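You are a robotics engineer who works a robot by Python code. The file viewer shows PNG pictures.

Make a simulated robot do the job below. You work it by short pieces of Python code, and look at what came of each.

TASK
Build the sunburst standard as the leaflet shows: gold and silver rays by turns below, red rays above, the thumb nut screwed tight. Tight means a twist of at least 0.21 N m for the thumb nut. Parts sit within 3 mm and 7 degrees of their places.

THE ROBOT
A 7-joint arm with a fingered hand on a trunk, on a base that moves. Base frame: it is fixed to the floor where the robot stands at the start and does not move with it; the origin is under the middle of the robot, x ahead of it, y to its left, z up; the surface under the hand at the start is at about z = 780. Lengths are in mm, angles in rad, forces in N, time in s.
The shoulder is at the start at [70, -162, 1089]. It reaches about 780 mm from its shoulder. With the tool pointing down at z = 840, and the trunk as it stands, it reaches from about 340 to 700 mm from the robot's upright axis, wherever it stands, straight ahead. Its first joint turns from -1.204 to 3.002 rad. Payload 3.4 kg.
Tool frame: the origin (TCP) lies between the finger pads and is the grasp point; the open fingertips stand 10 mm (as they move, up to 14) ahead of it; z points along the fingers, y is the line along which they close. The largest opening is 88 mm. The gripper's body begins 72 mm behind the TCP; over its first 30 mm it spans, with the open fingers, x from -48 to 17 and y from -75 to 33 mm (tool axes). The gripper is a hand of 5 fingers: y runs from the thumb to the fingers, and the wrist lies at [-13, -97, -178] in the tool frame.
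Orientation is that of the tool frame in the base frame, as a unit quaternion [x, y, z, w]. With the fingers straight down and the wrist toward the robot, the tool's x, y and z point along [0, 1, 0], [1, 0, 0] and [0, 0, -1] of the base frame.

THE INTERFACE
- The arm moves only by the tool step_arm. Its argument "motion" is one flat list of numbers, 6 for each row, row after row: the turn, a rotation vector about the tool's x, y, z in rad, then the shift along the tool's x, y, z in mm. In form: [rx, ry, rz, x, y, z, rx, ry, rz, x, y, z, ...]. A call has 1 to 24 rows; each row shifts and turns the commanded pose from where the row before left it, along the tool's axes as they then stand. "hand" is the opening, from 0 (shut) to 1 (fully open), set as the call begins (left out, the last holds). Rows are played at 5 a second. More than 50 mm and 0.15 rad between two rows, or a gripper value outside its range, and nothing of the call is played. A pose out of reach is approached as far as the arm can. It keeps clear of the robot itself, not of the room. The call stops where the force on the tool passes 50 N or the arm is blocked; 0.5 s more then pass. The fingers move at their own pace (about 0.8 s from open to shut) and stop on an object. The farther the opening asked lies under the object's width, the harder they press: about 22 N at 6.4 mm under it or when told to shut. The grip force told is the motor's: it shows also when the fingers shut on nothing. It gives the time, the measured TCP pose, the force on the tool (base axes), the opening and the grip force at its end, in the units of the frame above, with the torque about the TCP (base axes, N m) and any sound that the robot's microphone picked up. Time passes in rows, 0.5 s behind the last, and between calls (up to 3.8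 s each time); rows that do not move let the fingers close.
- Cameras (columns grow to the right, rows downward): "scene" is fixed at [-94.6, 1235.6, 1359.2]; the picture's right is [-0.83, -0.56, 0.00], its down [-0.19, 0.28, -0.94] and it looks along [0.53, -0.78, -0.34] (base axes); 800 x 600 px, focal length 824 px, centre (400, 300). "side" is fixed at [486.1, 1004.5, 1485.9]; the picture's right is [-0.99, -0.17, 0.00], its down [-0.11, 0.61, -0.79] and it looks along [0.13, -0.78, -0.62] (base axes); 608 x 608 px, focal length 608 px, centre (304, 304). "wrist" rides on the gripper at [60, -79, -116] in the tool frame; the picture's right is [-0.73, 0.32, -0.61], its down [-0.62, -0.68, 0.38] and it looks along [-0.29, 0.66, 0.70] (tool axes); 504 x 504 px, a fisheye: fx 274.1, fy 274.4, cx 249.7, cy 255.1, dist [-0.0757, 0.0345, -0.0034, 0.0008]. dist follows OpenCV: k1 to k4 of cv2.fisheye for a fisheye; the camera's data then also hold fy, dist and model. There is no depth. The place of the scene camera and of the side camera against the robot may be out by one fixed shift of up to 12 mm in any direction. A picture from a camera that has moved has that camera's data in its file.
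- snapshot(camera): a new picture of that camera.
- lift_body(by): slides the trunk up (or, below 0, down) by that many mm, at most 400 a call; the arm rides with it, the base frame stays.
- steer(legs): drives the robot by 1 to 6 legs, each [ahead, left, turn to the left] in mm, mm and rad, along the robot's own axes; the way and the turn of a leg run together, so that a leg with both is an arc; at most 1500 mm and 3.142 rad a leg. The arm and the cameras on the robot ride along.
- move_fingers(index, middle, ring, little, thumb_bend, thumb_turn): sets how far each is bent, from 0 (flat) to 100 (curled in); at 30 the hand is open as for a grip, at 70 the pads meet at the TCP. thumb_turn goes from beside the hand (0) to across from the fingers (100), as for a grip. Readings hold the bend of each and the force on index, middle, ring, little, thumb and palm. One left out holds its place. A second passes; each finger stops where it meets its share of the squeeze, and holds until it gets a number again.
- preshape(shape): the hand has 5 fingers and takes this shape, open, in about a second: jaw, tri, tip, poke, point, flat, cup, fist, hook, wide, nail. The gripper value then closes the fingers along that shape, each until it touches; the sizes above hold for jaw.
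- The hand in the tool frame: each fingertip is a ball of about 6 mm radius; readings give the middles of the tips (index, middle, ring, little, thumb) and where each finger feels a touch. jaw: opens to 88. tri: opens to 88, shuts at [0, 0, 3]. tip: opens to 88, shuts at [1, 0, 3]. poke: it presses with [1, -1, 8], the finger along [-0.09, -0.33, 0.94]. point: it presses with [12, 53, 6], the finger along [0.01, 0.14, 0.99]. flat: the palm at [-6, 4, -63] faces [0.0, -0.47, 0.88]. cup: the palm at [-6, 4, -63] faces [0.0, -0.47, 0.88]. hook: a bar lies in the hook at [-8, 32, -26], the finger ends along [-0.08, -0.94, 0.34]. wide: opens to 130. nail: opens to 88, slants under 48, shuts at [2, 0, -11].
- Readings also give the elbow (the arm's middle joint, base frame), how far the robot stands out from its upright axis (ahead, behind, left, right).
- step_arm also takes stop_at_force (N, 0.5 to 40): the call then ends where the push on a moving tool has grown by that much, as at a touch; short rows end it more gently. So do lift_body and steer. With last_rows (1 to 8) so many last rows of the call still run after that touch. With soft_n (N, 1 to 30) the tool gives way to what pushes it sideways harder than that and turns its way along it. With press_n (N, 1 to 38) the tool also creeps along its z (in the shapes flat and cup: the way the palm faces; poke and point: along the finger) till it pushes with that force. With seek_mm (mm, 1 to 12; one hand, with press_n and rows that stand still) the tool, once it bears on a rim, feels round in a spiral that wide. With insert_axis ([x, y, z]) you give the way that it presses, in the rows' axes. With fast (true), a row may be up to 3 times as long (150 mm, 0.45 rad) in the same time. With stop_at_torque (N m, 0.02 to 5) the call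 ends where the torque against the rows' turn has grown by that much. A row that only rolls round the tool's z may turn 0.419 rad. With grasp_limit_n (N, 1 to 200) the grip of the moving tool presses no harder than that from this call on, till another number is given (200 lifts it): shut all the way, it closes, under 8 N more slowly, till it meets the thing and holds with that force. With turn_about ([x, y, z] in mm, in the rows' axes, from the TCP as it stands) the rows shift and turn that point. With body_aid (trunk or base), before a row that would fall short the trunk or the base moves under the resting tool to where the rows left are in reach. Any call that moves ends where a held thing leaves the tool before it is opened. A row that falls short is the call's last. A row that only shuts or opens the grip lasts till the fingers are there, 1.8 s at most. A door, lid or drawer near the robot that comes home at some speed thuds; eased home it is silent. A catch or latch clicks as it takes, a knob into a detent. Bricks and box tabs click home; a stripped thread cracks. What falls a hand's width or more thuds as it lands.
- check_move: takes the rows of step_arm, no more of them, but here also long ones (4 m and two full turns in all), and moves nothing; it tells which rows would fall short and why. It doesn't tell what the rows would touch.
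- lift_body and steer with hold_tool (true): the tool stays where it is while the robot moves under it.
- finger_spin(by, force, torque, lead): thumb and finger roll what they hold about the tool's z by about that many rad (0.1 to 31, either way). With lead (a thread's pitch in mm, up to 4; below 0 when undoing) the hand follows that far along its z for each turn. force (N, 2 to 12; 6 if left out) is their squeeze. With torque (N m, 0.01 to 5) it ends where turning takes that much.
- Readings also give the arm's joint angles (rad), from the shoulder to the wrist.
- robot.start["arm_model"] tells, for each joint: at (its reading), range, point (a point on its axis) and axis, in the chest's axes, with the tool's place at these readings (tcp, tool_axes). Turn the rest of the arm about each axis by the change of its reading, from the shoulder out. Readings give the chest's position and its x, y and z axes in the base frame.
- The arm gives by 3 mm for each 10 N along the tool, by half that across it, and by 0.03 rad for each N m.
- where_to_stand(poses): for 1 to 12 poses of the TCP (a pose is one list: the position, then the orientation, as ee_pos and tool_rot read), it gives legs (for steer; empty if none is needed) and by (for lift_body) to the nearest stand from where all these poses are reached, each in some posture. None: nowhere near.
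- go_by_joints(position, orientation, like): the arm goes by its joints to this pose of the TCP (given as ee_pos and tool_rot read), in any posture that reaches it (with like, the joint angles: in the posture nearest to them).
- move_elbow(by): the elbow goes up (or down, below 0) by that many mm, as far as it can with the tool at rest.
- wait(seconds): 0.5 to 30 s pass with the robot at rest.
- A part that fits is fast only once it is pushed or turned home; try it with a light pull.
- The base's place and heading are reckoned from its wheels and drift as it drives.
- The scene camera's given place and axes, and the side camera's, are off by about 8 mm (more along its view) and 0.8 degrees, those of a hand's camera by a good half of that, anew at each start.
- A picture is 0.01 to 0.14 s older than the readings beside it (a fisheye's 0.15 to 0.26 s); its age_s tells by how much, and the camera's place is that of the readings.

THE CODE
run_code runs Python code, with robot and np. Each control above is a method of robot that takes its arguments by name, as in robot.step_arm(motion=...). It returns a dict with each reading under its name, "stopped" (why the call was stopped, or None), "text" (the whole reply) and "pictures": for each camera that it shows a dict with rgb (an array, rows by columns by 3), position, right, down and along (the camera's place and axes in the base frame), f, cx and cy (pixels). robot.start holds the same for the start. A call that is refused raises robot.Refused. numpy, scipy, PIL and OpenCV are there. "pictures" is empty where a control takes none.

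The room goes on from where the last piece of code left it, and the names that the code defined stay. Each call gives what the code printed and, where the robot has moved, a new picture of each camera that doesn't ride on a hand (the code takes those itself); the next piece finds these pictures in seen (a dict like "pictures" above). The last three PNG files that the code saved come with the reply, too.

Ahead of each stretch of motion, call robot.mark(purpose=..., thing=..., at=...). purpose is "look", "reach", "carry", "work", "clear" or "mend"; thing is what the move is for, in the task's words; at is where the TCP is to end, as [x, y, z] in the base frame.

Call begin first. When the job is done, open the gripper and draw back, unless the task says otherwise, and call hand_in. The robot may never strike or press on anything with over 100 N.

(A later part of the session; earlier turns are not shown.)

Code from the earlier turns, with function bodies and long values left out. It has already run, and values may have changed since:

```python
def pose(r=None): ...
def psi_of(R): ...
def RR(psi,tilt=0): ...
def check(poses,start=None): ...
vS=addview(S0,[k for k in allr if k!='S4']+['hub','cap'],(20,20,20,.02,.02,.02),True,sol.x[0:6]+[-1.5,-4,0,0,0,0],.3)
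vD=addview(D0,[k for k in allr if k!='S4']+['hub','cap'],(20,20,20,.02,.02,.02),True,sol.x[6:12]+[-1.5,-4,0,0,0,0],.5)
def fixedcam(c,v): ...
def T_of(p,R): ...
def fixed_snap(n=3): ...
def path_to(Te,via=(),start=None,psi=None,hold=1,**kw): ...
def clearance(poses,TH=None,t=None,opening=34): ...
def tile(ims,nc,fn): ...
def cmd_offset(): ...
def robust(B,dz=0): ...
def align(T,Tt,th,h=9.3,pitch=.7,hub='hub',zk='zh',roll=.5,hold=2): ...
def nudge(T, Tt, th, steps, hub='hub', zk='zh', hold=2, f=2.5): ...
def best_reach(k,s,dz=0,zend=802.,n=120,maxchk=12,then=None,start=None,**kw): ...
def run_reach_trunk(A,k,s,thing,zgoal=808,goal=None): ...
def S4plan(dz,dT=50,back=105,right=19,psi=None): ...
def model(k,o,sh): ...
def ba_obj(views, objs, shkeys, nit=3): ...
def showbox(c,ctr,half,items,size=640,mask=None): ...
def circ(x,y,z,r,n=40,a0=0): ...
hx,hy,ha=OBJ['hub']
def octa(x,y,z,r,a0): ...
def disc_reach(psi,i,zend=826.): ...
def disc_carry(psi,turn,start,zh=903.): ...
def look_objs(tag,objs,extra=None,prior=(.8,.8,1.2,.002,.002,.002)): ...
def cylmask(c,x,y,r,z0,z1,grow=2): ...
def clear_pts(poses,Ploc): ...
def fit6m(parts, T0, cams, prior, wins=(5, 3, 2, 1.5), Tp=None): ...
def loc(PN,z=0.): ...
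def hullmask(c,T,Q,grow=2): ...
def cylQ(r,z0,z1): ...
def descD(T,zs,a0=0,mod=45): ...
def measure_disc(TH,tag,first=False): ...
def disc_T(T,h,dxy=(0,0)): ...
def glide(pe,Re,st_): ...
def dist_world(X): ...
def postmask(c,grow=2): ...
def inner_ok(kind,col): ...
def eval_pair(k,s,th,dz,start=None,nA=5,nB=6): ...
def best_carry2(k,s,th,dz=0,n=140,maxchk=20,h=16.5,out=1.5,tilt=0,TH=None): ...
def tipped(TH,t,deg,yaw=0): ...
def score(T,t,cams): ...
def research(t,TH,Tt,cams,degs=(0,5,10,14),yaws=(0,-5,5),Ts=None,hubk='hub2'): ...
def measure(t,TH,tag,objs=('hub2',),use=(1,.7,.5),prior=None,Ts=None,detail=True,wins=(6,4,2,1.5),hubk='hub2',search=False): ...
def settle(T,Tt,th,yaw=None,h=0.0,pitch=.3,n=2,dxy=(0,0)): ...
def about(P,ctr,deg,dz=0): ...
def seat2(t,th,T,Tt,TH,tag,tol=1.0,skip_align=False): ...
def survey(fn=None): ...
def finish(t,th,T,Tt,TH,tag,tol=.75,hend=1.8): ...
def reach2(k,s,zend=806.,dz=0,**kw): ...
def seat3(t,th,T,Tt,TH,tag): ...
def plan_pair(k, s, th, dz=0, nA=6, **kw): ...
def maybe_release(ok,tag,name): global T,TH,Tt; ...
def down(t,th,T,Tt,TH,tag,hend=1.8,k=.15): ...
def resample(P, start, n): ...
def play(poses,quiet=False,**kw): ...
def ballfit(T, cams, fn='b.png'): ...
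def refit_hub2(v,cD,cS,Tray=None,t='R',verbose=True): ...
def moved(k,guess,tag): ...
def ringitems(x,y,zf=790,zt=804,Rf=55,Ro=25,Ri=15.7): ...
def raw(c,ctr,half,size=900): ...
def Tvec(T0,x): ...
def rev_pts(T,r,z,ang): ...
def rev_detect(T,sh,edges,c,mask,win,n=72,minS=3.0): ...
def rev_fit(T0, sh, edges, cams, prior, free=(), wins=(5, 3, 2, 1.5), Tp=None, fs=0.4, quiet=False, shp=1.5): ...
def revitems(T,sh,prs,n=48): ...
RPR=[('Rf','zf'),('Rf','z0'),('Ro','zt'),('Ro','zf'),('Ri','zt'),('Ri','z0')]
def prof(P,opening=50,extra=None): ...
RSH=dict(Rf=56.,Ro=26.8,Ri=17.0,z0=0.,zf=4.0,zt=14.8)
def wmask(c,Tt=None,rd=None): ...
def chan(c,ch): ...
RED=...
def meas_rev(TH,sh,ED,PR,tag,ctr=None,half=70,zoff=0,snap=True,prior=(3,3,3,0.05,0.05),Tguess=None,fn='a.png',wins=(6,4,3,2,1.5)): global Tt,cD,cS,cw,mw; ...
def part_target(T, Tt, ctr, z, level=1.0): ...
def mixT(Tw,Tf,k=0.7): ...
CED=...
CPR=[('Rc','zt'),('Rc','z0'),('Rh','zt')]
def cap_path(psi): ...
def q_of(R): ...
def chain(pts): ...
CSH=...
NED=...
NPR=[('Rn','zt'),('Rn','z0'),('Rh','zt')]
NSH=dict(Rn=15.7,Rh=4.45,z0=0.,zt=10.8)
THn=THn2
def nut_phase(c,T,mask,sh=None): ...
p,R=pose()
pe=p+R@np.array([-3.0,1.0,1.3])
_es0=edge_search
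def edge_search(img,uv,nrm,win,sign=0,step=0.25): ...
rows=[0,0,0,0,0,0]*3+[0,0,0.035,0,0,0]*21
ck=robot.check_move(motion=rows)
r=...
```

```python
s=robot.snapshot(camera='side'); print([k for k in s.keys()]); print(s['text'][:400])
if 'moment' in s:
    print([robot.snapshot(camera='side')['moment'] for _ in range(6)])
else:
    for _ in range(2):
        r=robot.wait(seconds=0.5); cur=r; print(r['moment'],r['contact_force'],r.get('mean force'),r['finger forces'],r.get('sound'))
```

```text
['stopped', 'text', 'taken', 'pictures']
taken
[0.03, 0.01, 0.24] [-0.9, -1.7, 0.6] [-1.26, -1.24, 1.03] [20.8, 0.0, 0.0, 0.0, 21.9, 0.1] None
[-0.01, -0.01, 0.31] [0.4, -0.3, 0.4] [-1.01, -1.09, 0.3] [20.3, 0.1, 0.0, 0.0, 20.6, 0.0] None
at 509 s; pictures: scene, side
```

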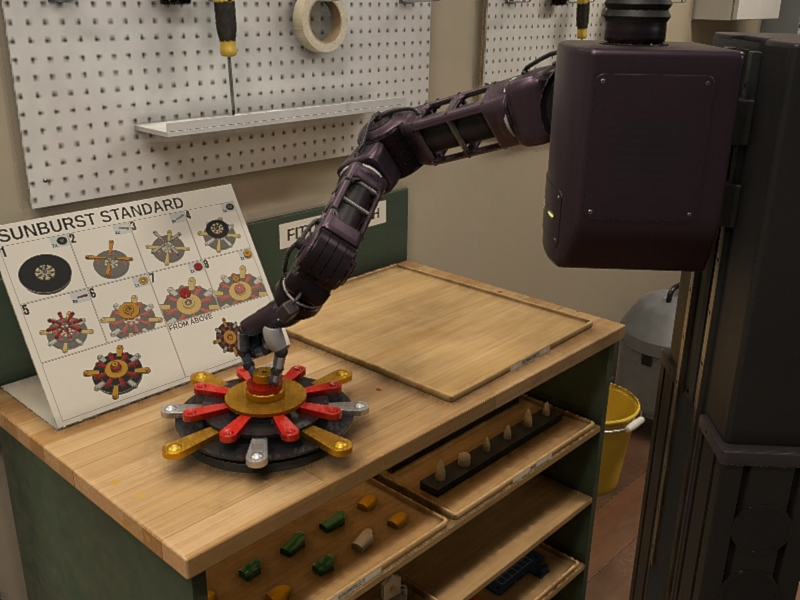

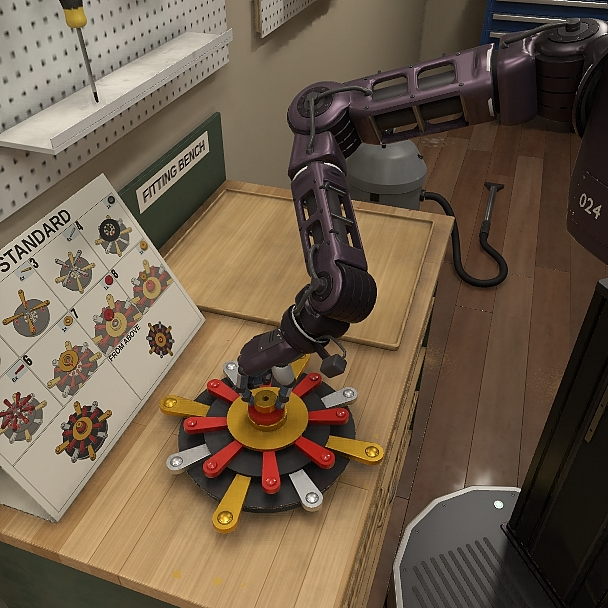

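```python
r=robot.step_arm(motion=[0,0,0.03,0,0,0]*3+[0]*6,stop_at_torque=0.09); cur=r
print(r['moment'],r['stopped'],r['finger forces'],r['fingertips'],r.get('touch'),r.get('sound'),psi_of(pose()[1]))
```

```text
[-0.01, -0.02, 0.27] None [20.8, 0.0, 0.0, 0.1, 21.2, 0.1] [[-0.6, 17.0, 2.6], [-6.6, -1.8, -48.8], [-21.5, -2.9, -54.5], [-31.1, -5.3, -59.4], [2.3, -18.1, 1.6]] [[-0.4, 14.9, 2.6], None, None, None, [1.3, -14.7, 2.9]] None 0.0
at 510 s; pictures: scene, side
```

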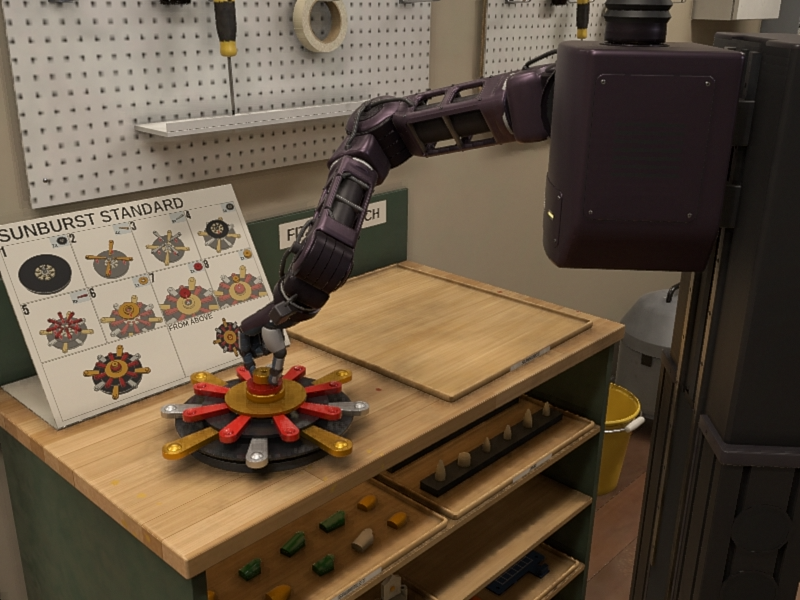

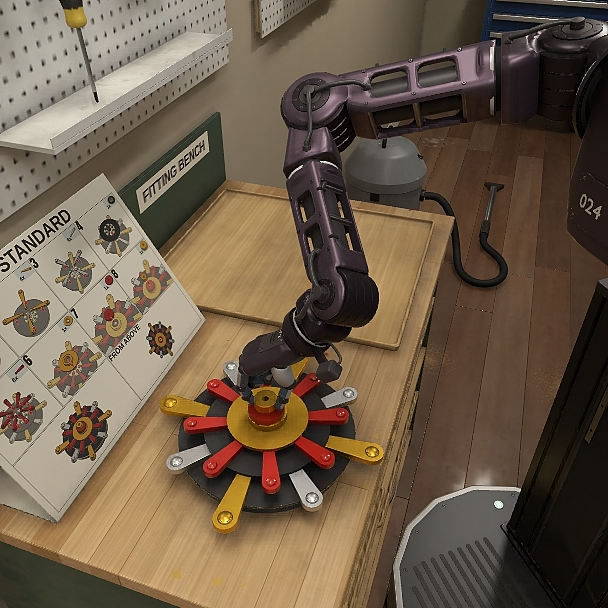

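```python
p0,R0=pose()
pe=np.array([625,320,945.])
P=path_to(T_of(pe,RR(0)),via=[(p0[0],p0[1],890,0),(p0[0],445,925,0)],psi=0,hold=1)
P=[(p0,R0),(p0,R0),(p0+[0,0,6],R0)]+list(P)
c_=check(P); print(len(P),c_,clearance(P[5:],opening=60))
if not c_:
    robot.mark(purpose='clear',thing='thumb nut',at=list(pe))
    r=play(P,hand=0.7)
    survey('b.png')
    Dn,Sn=fixed_snap(); cD=fixedcam(Dn,vD); cS=fixedcam(Sn,vS)
    cs=[(cD,None,1),(cS,None,1)]
    print('ring',end=''); Tr_,_,_=rev_fit(T_of(np.array([hx,hy,831.2]),np.eye(3)),RSH,RED[:4],cs,(2,2,2,0.02,0.02))
    print('cap ',end=''); Tc_,_,_=rev_fit(T_of(np.array([hx,hy,846.5]),np.eye(3)),CSH,CED[:3],cs,(2,2,2,0.02,0.02))
    print('nut ',end=''); Tn_,_,_=rev_fit(T_of(np.array([hx,hy,859.]),np.eye(3)),NSH,NED,cs,(2,2,2,0.02,0.02))
    it=revitems(Tr_,RSH,RPR[:4])+revitems(Tc_,CSH,CPR[:2])+revitems(Tn_,NSH,NPR)
    tile([showbox(c,np.array([hx,hy,848.]),62,[],size=900) for c in (cD,cS)],2,'a.png')
    tile([showbox(c,np.array([hx,hy,820.]),185,[],size=950) for c in (cD,cS)],2,'c.png')
```

```text
10  {'post': 79, 'leaflet': 188, 'wall': 280}
t 513.5 pos [625.1 320.8 944.4] psi -0.40 err [ 0.1  0.8 -0.6] [ 0.08  0.08 -0.4 ] F [-0.2, 0.3, 0.3] w 62.5 q [ 1.73  1.12 -2.32  2.34  0.53 -1.33  2.04] zc 1247.3 stopped: None
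hub2 dx -0.30 dy 0.10 yaw 0.18 [0, 0]
pR103 offset along 0.02 across -0.03 height 0.58 yaw 0.83 [(42, 0.08), (42, 0.27)]
pR13 offset along 0.13 across -0.04 height 0.61 yaw -0.48 [(42, 0.13), (39, 0.21)]
pR148 offset along 0.10 across -0.13 height 0.55 yaw 1.30 [(42, 0.1), (42, 0.11)]
pR193 offset along -0.02 across 0.03 height 0.54 yaw -0.38 [(42, 0.11), (42, 0.22)]
pR238 offset along -0.47 across 0.11 height 0.58 yaw -0.40 [(44, 0.1), (39, 0.23)]
pR283 offset along 0.06 across -0.21 height 0.50 yaw -0.70 [(40, 0.07), (38, 0.13)]
pR328 offset along -0.44 across 0.14 height 0.77 yaw 1.16 [(45, 0.09), (34, 0.16)]
pR58 offset along -0.18 across -0.11 height 0.54 yaw -0.67 [(42, 0.08), (42, 0.2)]
ring  pos [625.23 465.84 832.29] tilt [-0.71  2.04] sd [0.16 0.2  0.19] {} [(109, 0.13), (105, 0.17)]
cap   pos [626.22 466.15 847.11] tilt [0.21 0.24] sd [0.15 0.25 0.2 ] {} [(76, 0.06), (81, 0.22)]
nut   pos [626.91 465.57 860.12] tilt [ 1.04 -0.83] sd [0.2  0.25 0.17] {} [(143, 0.24), (163, 0.21)]
at 513 s; pictures: scene, side, b.png, a.png, c.png
```

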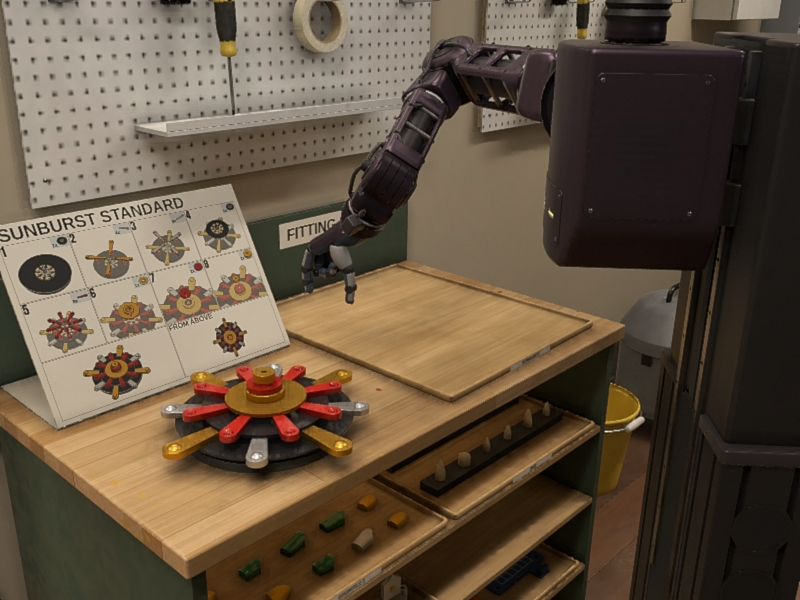

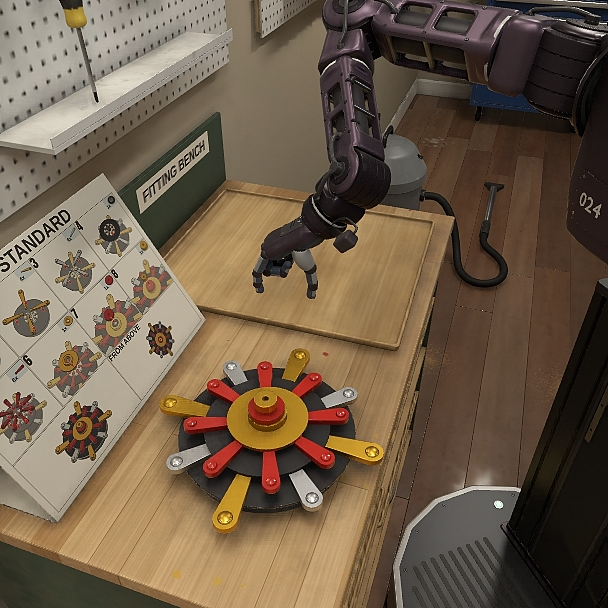

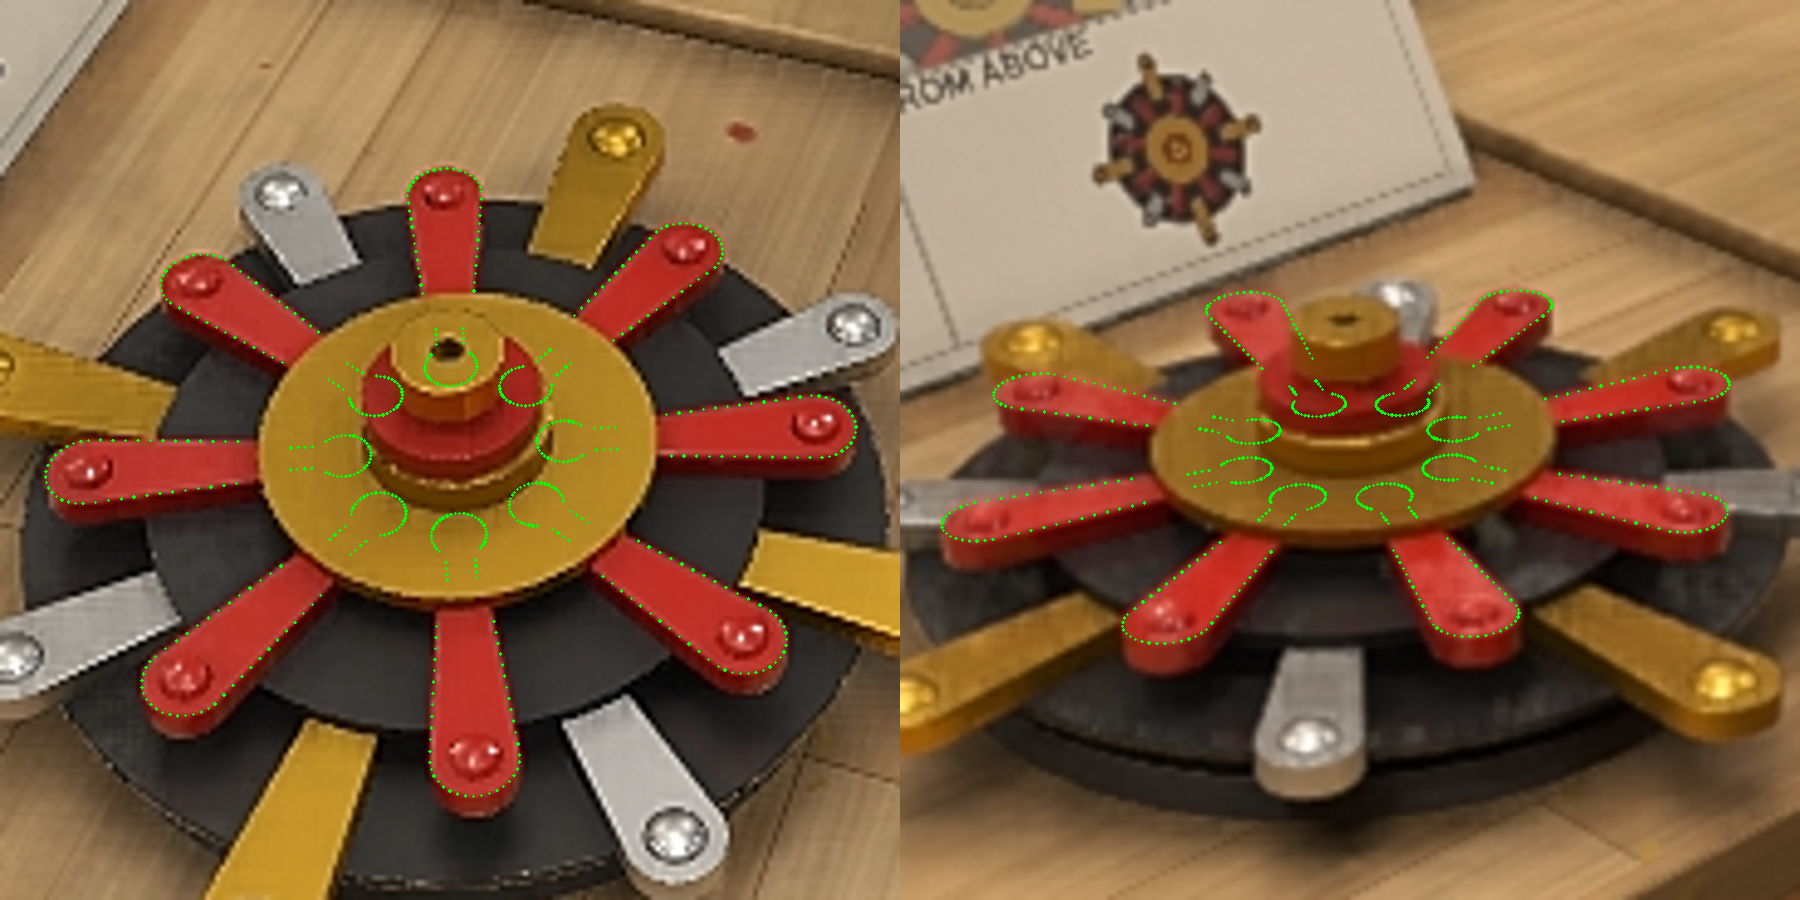

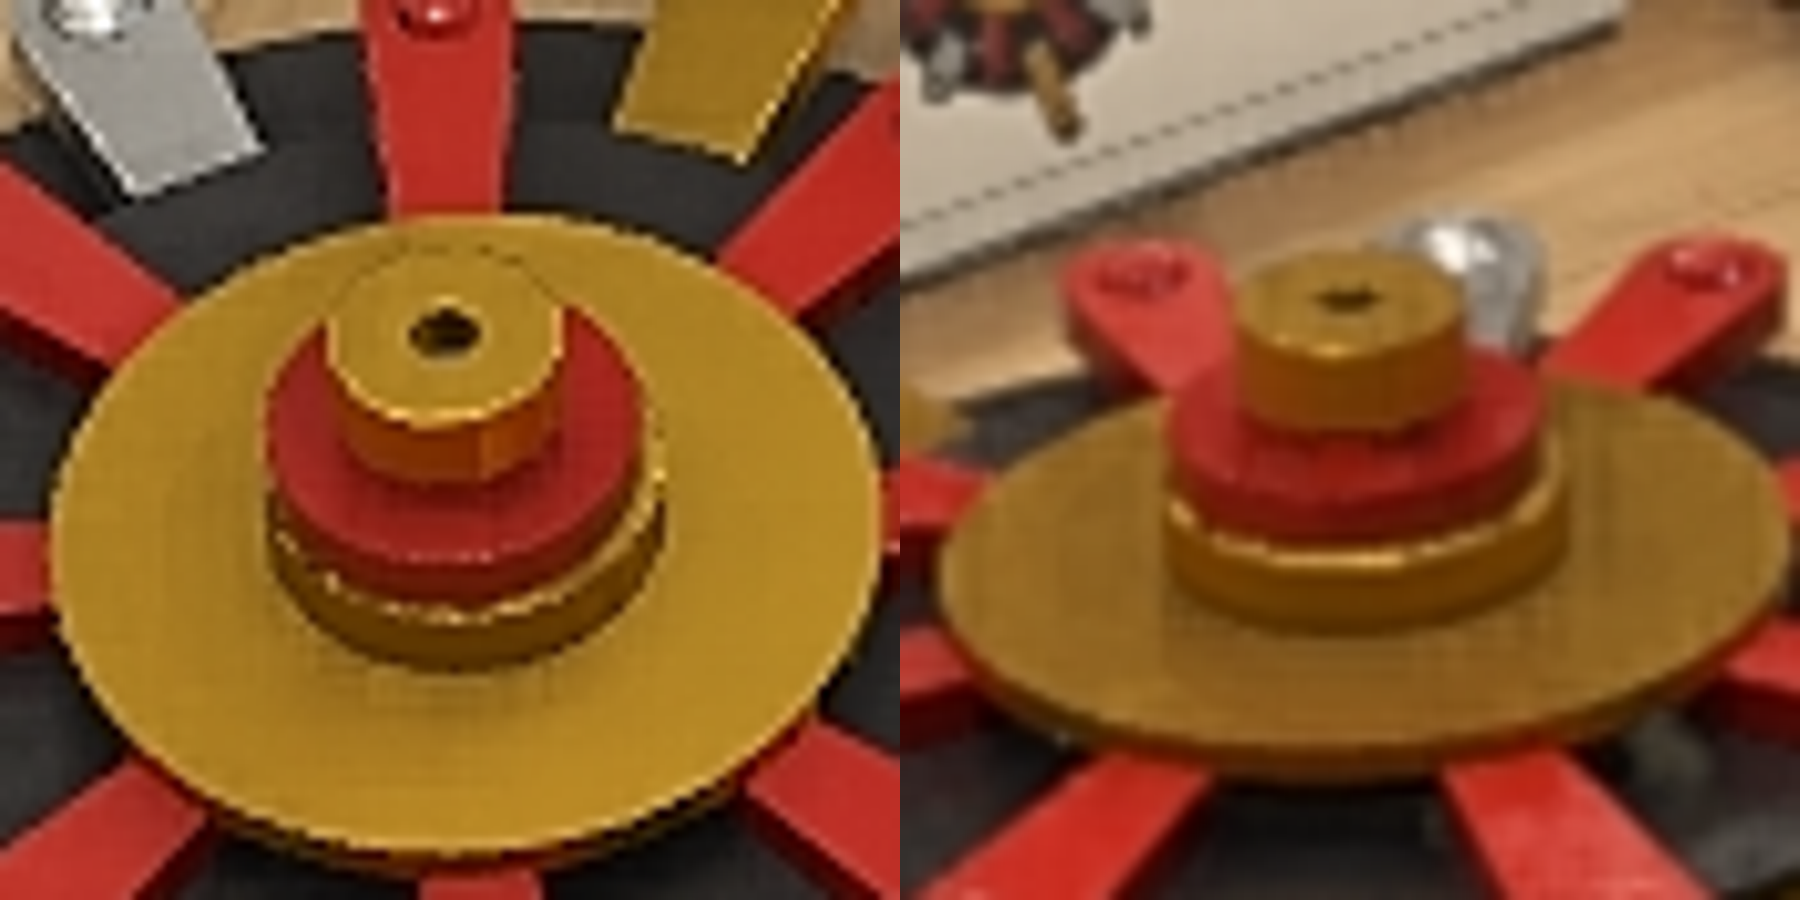

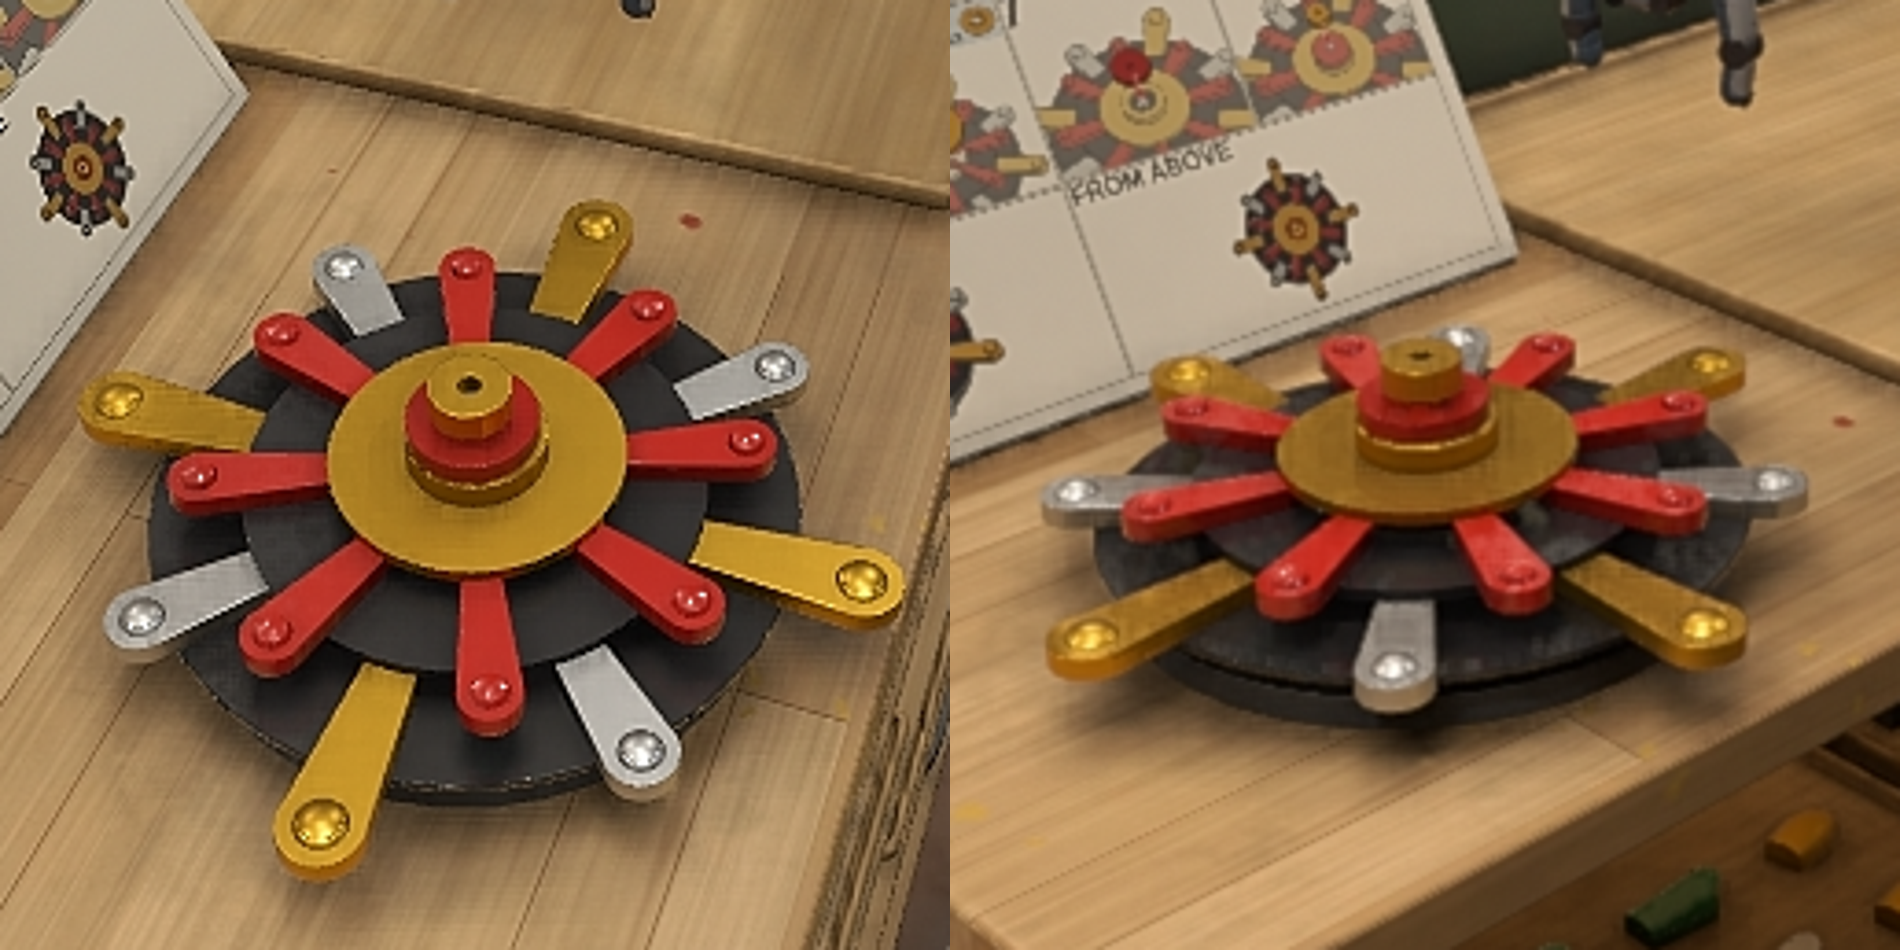

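Request:
hand_in()

```text
Handed in.
```

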